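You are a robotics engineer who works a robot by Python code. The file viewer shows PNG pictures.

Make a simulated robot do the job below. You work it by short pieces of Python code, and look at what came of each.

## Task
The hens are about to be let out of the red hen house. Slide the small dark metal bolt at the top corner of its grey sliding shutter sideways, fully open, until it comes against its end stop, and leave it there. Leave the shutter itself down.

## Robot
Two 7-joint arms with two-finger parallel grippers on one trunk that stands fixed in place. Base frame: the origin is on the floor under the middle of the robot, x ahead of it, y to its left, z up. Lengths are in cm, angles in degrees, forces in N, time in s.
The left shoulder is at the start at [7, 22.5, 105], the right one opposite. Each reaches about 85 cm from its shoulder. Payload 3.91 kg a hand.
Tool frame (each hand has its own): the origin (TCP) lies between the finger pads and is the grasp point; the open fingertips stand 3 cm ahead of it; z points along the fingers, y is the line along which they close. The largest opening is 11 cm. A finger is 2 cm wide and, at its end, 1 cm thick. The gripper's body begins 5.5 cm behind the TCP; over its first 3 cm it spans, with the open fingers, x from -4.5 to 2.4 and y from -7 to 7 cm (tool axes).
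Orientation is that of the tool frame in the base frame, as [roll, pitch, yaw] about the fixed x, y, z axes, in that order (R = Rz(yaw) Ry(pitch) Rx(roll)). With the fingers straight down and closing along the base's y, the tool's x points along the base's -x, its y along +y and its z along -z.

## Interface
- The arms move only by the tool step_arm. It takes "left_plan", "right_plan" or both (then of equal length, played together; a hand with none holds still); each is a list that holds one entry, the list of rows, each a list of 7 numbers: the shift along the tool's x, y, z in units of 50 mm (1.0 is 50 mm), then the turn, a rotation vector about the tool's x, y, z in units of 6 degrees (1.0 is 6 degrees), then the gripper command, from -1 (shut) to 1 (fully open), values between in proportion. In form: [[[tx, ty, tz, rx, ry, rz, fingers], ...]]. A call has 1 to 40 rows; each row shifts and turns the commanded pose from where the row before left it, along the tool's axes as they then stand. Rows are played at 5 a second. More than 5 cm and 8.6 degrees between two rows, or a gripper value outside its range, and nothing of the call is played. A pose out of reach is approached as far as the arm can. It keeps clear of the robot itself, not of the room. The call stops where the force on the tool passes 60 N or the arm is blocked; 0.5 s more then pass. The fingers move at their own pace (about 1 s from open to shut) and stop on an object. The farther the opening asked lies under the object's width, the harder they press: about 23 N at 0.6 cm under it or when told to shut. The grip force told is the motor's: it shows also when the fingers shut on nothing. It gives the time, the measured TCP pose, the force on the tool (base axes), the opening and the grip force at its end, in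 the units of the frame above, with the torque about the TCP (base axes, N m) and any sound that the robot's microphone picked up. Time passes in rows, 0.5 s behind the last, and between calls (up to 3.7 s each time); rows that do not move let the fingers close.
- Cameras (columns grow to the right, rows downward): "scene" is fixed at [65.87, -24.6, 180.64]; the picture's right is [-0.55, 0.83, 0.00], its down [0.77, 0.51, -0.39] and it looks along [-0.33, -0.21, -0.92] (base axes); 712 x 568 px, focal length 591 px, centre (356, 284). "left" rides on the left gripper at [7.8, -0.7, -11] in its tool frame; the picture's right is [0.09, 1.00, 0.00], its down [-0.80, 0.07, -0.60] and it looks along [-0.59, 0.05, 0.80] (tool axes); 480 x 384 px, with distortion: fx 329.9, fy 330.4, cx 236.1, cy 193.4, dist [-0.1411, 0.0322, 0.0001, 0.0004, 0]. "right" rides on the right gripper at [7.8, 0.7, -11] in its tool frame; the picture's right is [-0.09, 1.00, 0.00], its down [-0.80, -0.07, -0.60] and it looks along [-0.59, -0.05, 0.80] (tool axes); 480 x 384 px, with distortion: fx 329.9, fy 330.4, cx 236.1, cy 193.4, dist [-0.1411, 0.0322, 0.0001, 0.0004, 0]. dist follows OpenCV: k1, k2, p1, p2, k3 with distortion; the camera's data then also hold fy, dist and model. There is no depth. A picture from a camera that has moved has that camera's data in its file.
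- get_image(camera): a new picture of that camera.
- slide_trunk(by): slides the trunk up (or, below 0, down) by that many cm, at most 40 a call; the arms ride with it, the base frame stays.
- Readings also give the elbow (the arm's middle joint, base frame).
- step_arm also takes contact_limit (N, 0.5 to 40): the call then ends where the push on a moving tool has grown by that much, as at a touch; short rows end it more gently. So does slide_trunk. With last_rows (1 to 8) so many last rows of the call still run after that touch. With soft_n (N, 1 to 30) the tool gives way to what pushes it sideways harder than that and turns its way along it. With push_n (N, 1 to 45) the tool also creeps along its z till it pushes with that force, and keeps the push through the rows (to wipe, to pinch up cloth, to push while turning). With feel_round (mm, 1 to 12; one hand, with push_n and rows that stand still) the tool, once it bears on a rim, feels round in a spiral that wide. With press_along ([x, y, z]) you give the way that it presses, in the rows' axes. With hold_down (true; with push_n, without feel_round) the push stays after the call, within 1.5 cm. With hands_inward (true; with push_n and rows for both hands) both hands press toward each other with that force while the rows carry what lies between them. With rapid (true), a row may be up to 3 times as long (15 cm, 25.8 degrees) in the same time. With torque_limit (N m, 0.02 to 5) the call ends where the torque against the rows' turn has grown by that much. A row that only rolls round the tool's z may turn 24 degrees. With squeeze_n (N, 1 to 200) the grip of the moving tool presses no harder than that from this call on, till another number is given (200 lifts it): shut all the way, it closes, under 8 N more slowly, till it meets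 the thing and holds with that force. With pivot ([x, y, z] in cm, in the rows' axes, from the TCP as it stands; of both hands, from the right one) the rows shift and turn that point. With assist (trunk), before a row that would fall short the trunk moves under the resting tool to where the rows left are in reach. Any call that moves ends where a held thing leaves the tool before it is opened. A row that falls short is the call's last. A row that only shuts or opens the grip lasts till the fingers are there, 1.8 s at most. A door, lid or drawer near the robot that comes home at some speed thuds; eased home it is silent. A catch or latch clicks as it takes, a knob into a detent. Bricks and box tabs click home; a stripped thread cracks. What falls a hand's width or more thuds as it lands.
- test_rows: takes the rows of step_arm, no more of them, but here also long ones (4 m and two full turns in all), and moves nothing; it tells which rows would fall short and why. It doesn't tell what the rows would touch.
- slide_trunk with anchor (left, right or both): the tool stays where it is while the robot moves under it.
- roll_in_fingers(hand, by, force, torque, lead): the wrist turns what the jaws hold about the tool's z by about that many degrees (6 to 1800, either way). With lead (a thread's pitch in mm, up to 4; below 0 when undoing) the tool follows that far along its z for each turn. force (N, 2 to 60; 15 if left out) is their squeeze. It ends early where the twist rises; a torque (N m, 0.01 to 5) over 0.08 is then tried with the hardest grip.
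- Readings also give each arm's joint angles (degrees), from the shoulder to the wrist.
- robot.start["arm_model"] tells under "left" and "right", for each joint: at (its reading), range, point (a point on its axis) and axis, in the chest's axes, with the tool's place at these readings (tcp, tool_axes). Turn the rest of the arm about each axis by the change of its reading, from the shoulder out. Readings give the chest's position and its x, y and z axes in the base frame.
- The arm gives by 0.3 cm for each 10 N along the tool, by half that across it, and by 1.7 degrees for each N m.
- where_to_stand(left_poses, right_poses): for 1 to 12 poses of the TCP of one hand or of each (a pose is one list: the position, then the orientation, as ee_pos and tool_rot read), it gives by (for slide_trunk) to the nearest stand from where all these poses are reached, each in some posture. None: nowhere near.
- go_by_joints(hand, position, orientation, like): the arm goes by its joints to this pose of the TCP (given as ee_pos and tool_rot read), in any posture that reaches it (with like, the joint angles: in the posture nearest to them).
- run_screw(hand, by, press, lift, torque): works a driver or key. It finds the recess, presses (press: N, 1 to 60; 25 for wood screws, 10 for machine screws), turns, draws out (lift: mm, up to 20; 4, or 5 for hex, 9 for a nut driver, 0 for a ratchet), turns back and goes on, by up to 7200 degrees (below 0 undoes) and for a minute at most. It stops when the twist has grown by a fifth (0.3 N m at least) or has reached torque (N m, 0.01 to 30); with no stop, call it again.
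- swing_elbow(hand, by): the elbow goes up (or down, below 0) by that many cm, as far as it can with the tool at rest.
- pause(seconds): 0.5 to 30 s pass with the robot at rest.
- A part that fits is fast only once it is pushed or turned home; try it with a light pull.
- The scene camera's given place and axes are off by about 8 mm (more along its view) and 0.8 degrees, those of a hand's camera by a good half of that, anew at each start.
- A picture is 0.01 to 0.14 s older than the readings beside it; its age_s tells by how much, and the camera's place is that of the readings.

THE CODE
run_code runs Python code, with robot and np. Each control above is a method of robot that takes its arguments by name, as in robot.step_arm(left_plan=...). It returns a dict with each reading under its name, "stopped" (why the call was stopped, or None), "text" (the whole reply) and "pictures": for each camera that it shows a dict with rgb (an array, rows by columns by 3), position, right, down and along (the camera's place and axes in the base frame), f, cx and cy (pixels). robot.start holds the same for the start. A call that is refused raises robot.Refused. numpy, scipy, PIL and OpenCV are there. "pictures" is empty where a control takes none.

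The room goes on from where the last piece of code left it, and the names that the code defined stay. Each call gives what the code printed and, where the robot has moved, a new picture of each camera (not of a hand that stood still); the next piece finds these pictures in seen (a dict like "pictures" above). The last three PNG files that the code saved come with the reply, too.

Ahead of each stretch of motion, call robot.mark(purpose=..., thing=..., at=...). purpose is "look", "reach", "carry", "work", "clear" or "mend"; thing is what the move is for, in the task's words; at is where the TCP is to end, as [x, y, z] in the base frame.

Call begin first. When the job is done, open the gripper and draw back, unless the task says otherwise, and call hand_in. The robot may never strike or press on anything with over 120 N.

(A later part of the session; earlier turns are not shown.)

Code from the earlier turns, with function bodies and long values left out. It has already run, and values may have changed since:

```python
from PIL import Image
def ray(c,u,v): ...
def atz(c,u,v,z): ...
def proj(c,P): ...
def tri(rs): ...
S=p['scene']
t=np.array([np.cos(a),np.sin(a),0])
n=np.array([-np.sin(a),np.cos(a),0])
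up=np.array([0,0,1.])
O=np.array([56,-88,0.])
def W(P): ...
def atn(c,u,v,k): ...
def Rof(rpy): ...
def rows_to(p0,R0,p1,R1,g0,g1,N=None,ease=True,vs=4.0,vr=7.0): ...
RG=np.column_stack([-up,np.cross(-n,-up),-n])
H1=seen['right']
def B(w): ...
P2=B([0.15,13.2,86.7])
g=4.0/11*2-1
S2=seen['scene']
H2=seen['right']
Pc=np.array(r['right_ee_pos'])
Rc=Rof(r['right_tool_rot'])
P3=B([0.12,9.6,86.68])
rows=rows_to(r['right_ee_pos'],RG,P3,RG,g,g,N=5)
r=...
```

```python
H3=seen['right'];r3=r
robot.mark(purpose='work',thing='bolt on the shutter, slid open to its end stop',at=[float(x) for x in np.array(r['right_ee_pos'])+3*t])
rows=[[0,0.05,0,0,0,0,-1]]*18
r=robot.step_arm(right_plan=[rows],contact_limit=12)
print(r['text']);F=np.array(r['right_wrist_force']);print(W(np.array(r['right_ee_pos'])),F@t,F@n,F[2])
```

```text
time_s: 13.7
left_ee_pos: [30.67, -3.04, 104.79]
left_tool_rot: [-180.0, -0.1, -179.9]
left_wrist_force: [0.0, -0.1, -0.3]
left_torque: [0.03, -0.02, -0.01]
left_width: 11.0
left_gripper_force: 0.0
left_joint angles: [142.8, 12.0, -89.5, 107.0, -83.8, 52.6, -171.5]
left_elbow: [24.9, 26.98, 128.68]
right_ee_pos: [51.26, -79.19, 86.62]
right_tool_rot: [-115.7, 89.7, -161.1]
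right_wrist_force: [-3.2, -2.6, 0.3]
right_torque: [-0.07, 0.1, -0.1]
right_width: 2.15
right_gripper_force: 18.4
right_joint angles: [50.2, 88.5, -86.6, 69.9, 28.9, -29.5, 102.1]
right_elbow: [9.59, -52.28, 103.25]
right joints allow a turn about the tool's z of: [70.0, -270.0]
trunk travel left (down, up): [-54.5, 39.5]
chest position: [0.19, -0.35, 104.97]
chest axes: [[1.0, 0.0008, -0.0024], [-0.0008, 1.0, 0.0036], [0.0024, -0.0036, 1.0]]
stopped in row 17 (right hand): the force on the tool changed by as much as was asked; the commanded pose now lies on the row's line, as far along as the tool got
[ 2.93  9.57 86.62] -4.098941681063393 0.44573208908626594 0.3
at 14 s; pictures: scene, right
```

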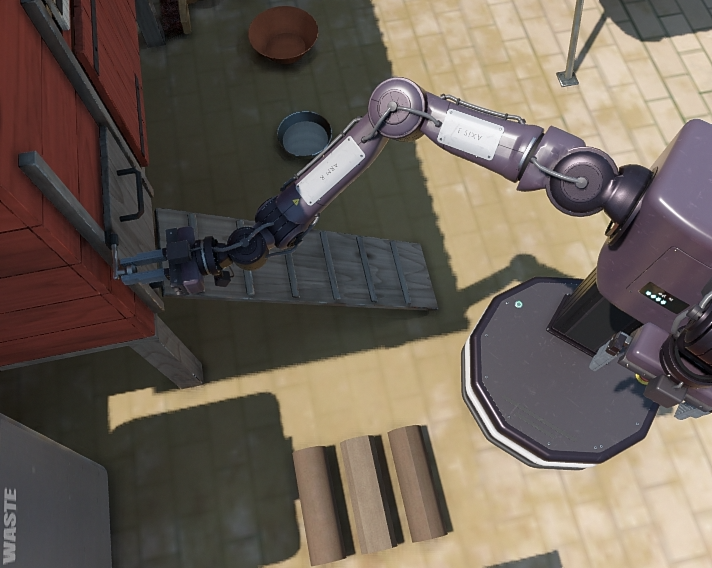

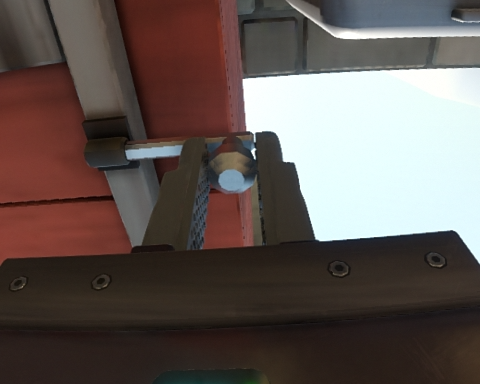

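```python
H4=seen['right'];S4=seen['scene'];r4=r
A=Image.new('RGB',(1320,1200))
for i,h in enumerate((H3,H4)): A.paste(Image.fromarray(h['rgb']).crop((70,100,290,200)).resize((1320,600),Image.BICUBIC).point(lambda x:min(255,x*1.6)),(0,600*i))
A.save('a.png')
A=Image.new('RGB',(1400,900))
for i,h in enumerate((S,S4)): A.paste(Image.fromarray(h['rgb']).crop((90,205,160,295)).resize((700,900),Image.BICUBIC).point(lambda x:min(255,x*2)),(700*i,0))
A.save('b.png')
print('before: tip',W(atn(H3,89,156,5.5)),'guide',W(atn(H3,135,151,5.5)),W(atn(H3,178,148,5.5)),'end',W(atn(H3,254,139,5.5)))
print('after: guide',W(atn(H4,84,155,5.5)),W(atn(H4,126,151,5.5)),'end',W(atn(H4,254,139,5.5)))
```

```text
before: tip [-7.98  5.5  86.67] guide [-5.34  5.5  86.64] [-3.02  5.5  86.69] end [ 0.96  5.5  86.53]
after: guide [-5.23  5.5  86.6 ] [-2.81  5.5  86.59] end [ 3.97  5.5  86.47]
at 14 s; pictures: a.png, b.png
```

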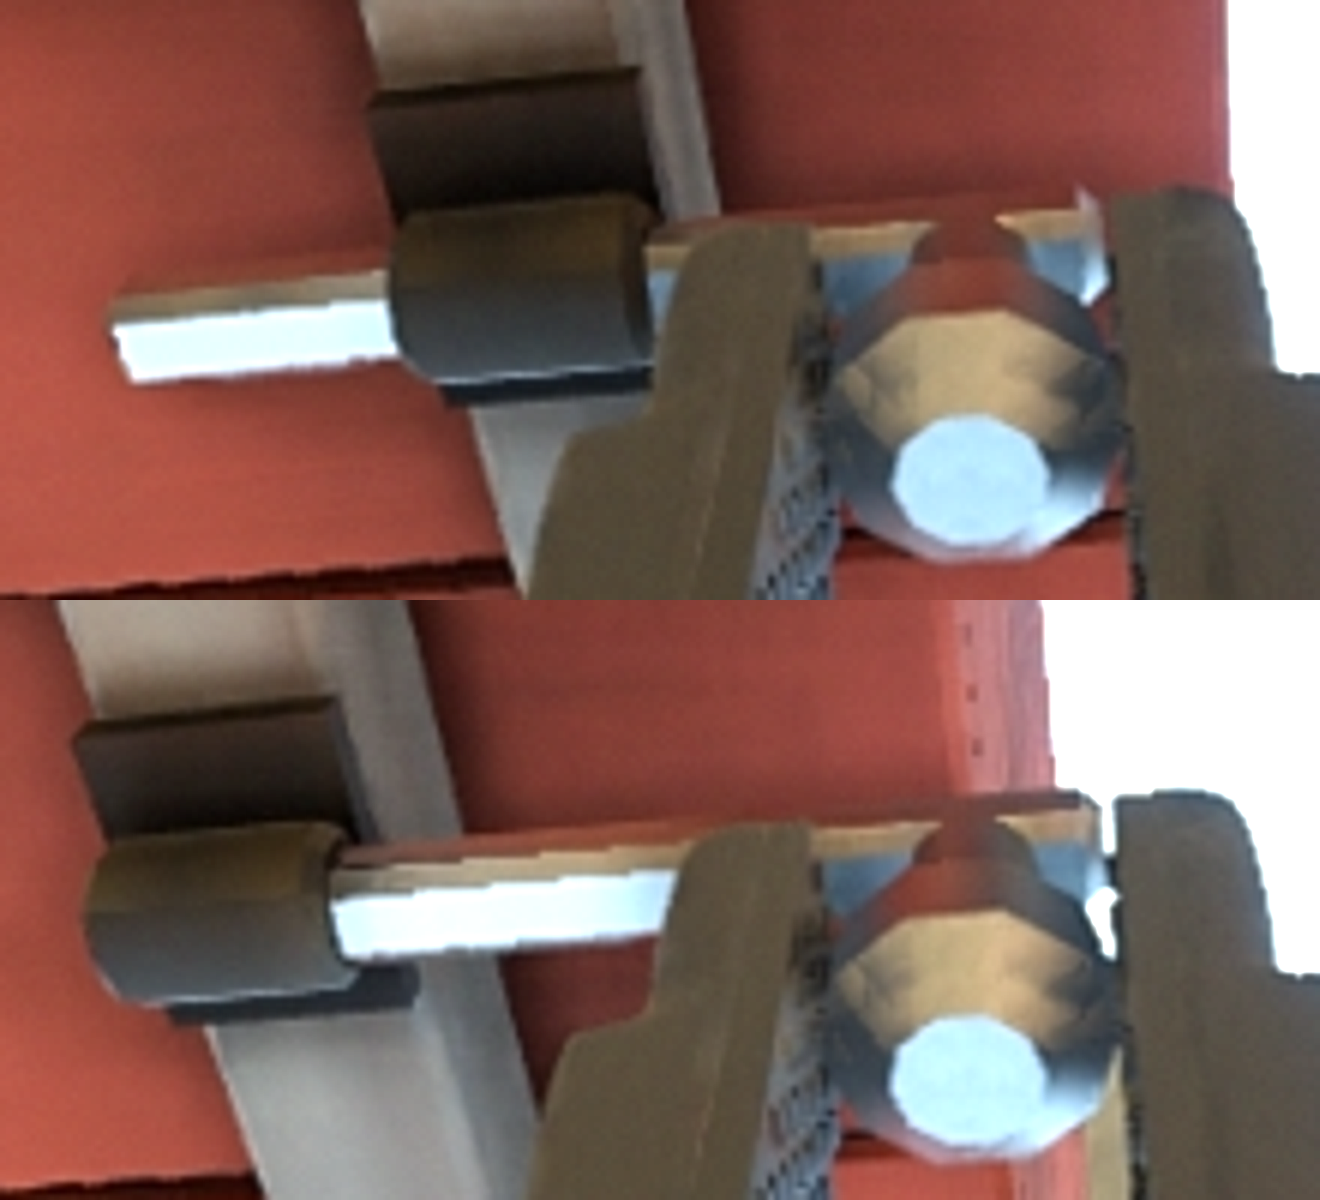

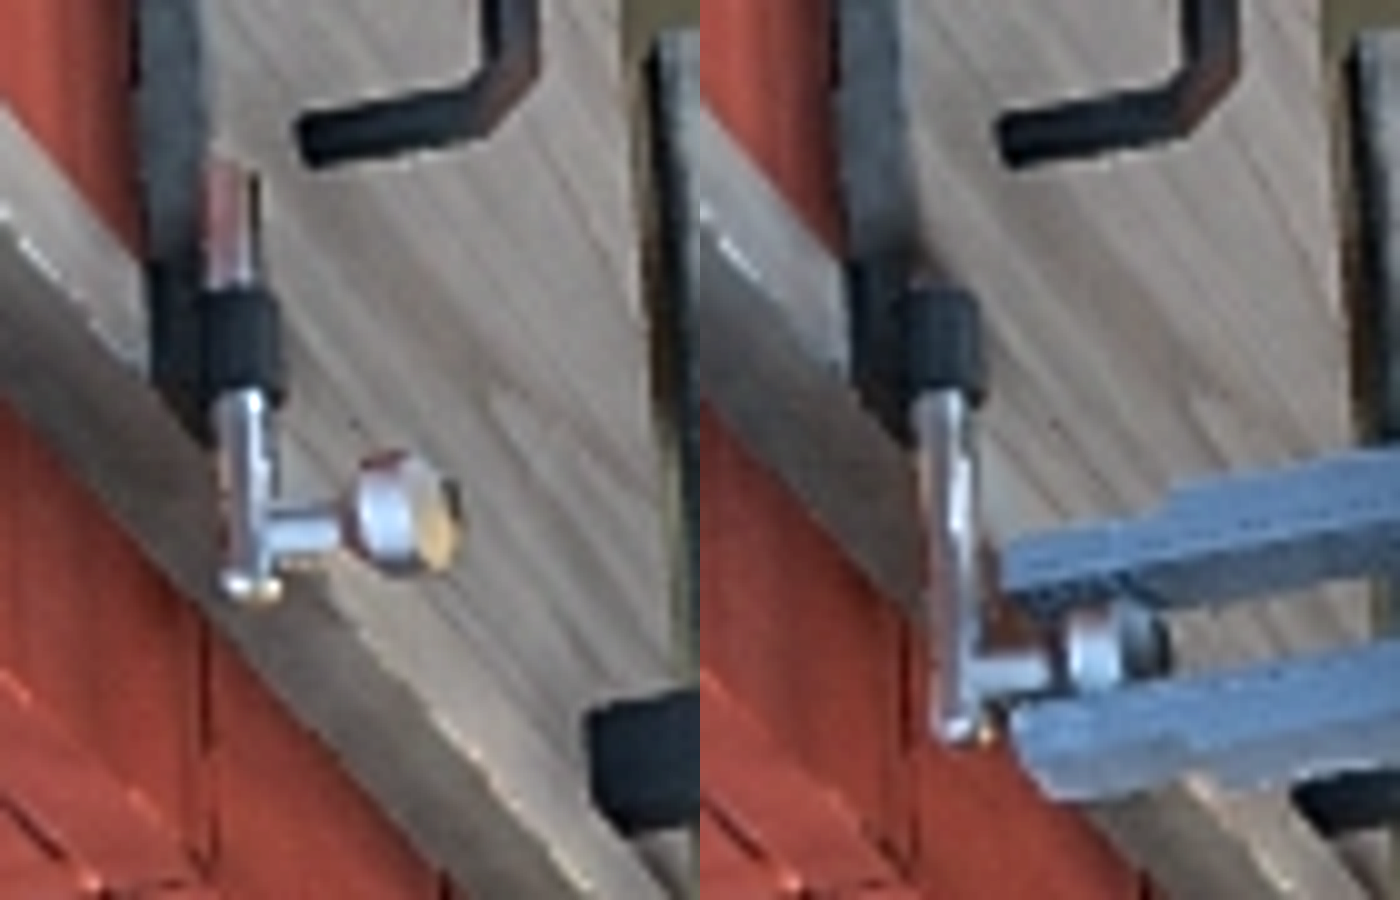

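```python
robot.mark(purpose='work',thing='bolt on the shutter, pressed home against its end stop',at=[float(x) for x in np.array(r['right_ee_pos'])+0.2*t])
r=robot.step_arm(right_plan=[[[0,0.05,0,0,0,0,-1]]*7],contact_limit=16)
print(r['text']);F=np.array(r['right_wrist_force']);print(W(np.array(r['right_ee_pos'])),F@t,F@n,F[2])
H5=robot.get_image(camera='right')['pictures']['right']
A=Image.new('RGB',(1320,1200))
for i,h in enumerate((H4,H5)): A.paste(Image.fromarray(h['rgb']).crop((70,100,290,200)).resize((1320,600),Image.BICUBIC).point(lambda x:min(255,x*1.6)),(0,600*i))
A.save('a.png')
```

```text
time_s: 15.7
left_ee_pos: [30.58, -3.1, 104.73]
left_tool_rot: [179.8, -0.1, -180.0]
left_wrist_force: [-0.6, -0.1, 0.4]
left_torque: [-0.02, 0.03, 0.0]
left_width: 11.0
left_gripper_force: 0.2
left_joint angles: [142.8, 11.8, -89.5, 106.9, -83.7, 52.7, -171.6]
left_elbow: [25.14, 26.77, 128.54]
right_ee_pos: [51.28, -79.19, 86.62]
right_tool_rot: [-111.1, 89.4, -156.6]
right_wrist_force: [-5.3, -3.4, 0.8]
right_torque: [0.03, 0.04, -0.13]
right_width: 2.15
right_gripper_force: 18.1
right_joint angles: [49.8, 88.5, -86.0, 70.1, 28.5, -30.0, 101.7]
right_elbow: [9.59, -52.28, 103.25]
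right joints allow a turn about the tool's z of: [70.0, -270.0]
trunk travel left (down, up): [-54.5, 39.5]
chest position: [0.17, -0.37, 104.97]
chest axes: [[1.0, 0.0016, -0.0021], [-0.0016, 1.0, 0.0039], [0.0021, -0.0039, 1.0]]
stopped in row 7 (right hand): the force on the tool changed by as much as was asked; the commanded pose now lies on the row's line, as far along as the tool got
[ 2.94  9.55 86.62] -6.1447101360638445 1.3756952219711467 0.8
at 16 s; pictures: scene, right, a.png
```

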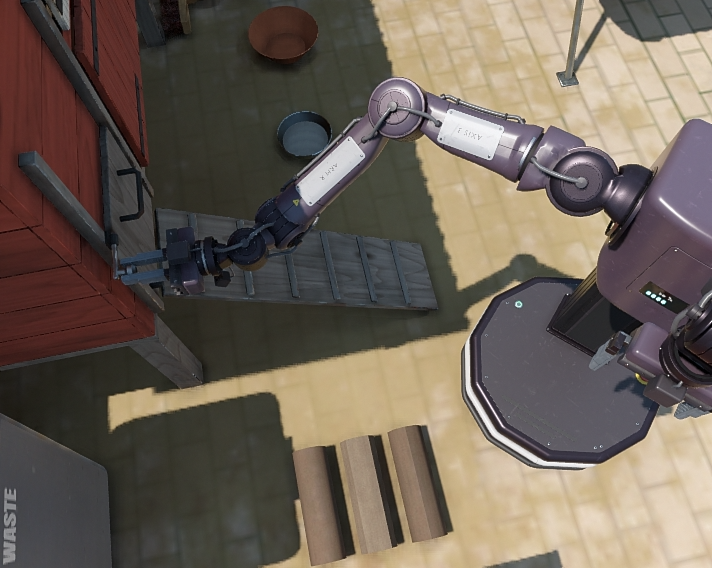

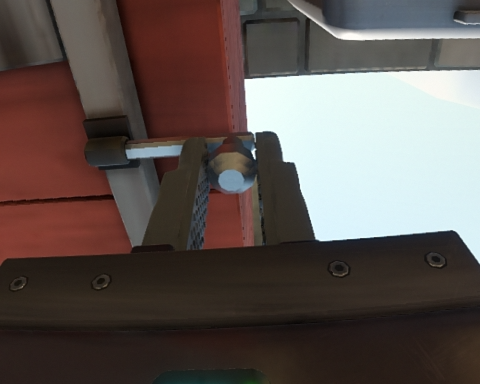

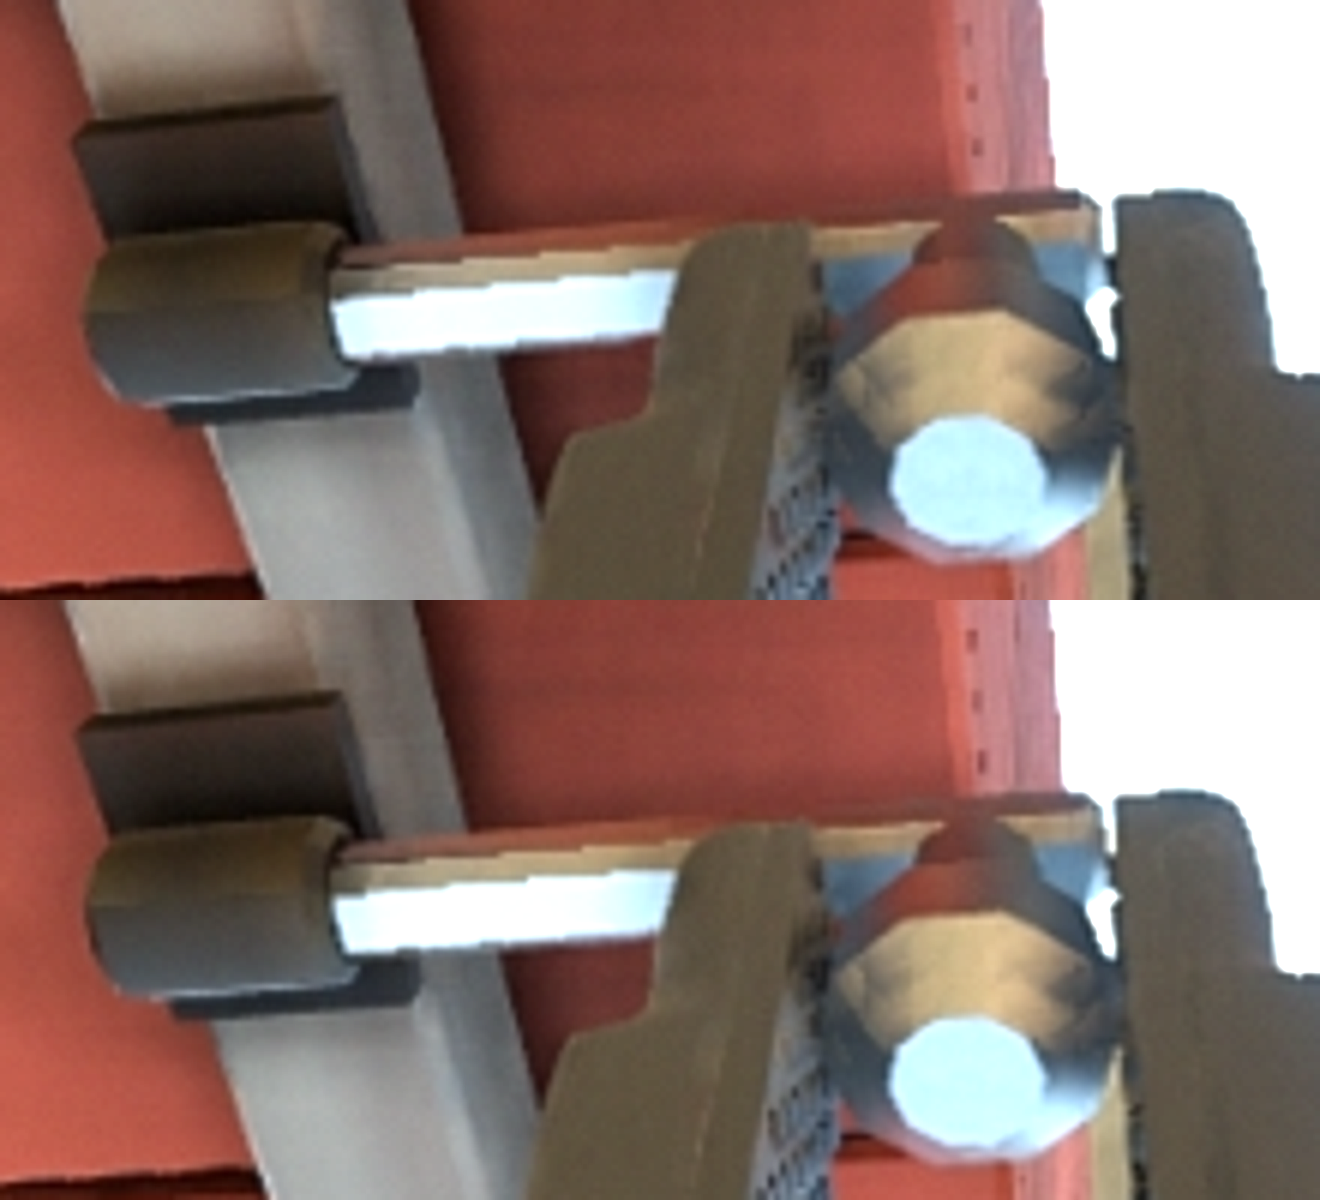

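```python
Pc=np.array(r['right_ee_pos']);P6=Pc+13*n
robot.mark(purpose='clear',thing='bolt on the shutter',at=[float(x) for x in P6])
rows=[[0,0,0,0,0,0,0.0]]+rows_to(Pc,RG,P6,RG,0.0,1.0,N=8)
r=robot.step_arm(right_plan=[rows]);print(r['text']);print(W(np.array(r['right_ee_pos'])))
H6=robot.get_image(camera='right')['pictures']['right'];S6=robot.get_image(camera='scene')['pictures']['scene']
A=Image.new('RGB',(1680,720))
for i,h in enumerate((S,S4,S6)): A.paste(Image.fromarray(h['rgb']).crop((90,205,160,295)).resize((560,720),Image.BICUBIC).point(lambda x:min(255,x*2)),(560*i,0))
A.save('b.png')
```

```text
time_s: 18.7
left_ee_pos: [30.59, -3.08, 104.73]
left_tool_rot: [179.9, -0.1, -180.0]
left_wrist_force: [-0.5, 0.1, 0.2]
left_torque: [0.01, 0.0, -0.02]
left_width: 11.0
left_gripper_force: 0.1
left_joint angles: [142.8, 11.7, -89.5, 106.8, -83.7, 52.7, -171.5]
left_elbow: [25.08, 26.84, 128.8]
right_ee_pos: [41.99, -69.92, 86.7]
right_tool_rot: [-130.0, 89.7, -174.6]
right_wrist_force: [-0.3, -0.9, -0.3]
right_torque: [-0.01, 0.0, -0.01]
right_width: 10.74
right_gripper_force: 0.1
right_joint angles: [41.7, 104.6, -93.0, 100.8, 49.0, -41.8, 93.1]
right_elbow: [3.32, -52.23, 109.31]
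right joints allow a turn about the tool's z of: [80.0, -350.0]
trunk travel left (down, up): [-54.5, 39.5]
chest position: [0.27, -0.25, 105.0]
chest axes: [[1.0, 0.0, -0.0024], [0.0, 1.0, 0.0026], [0.0024, -0.0026, 1.0]]
[ 3.   22.68 86.7 ]
at 19 s; pictures: scene, right, b.png
```

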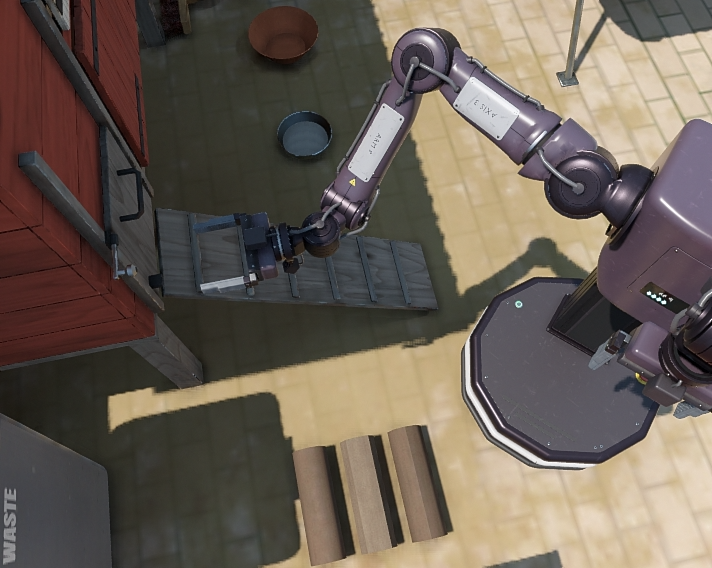

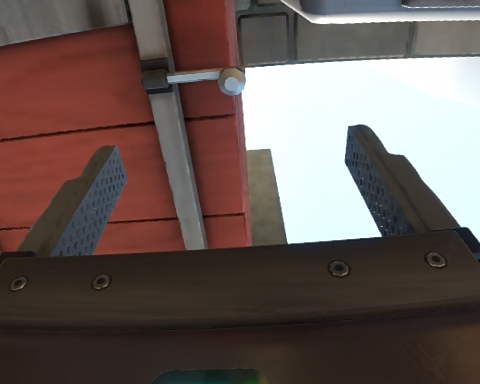

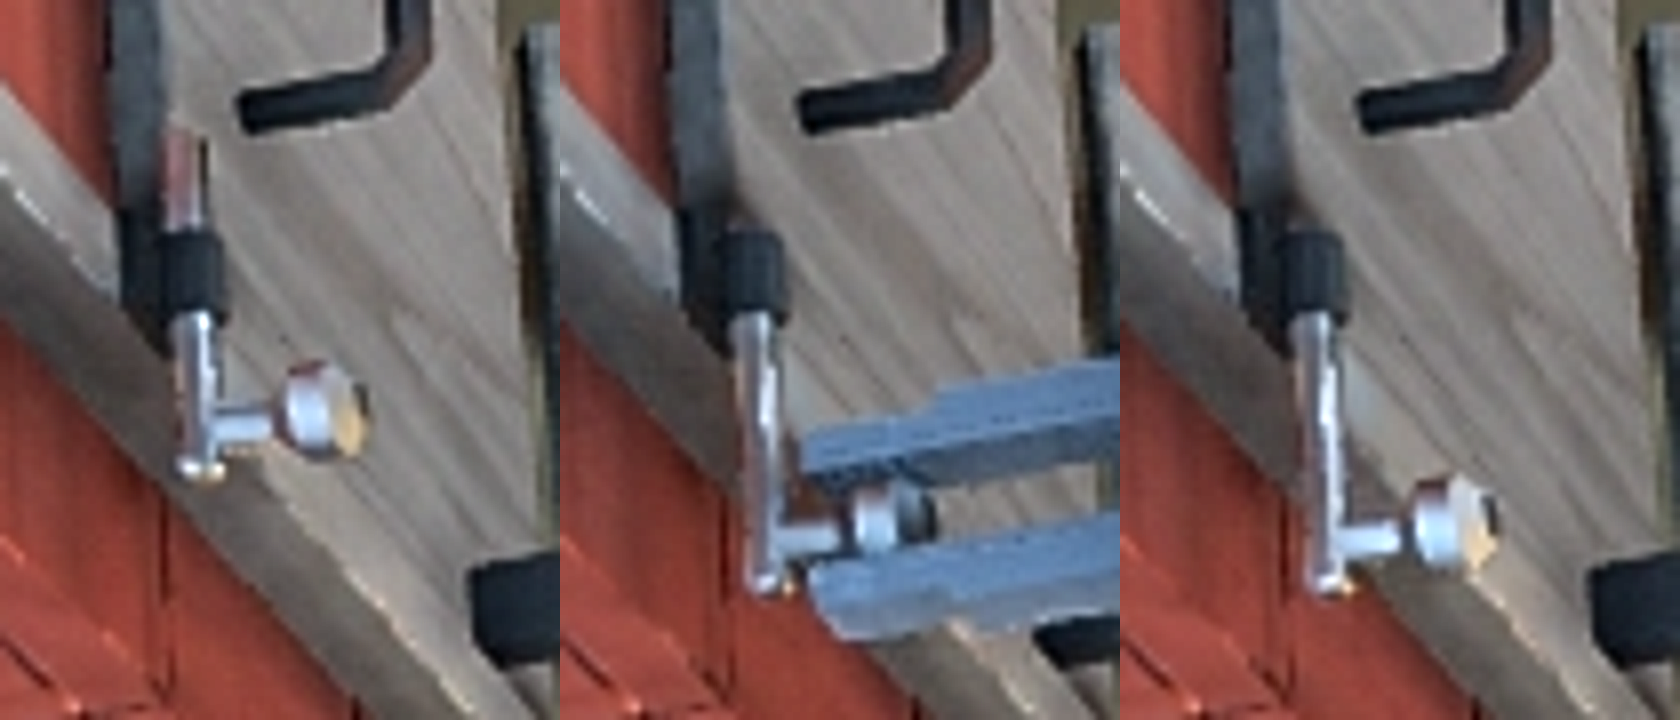

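Request:
hand_in()

```text
Handed in.
```

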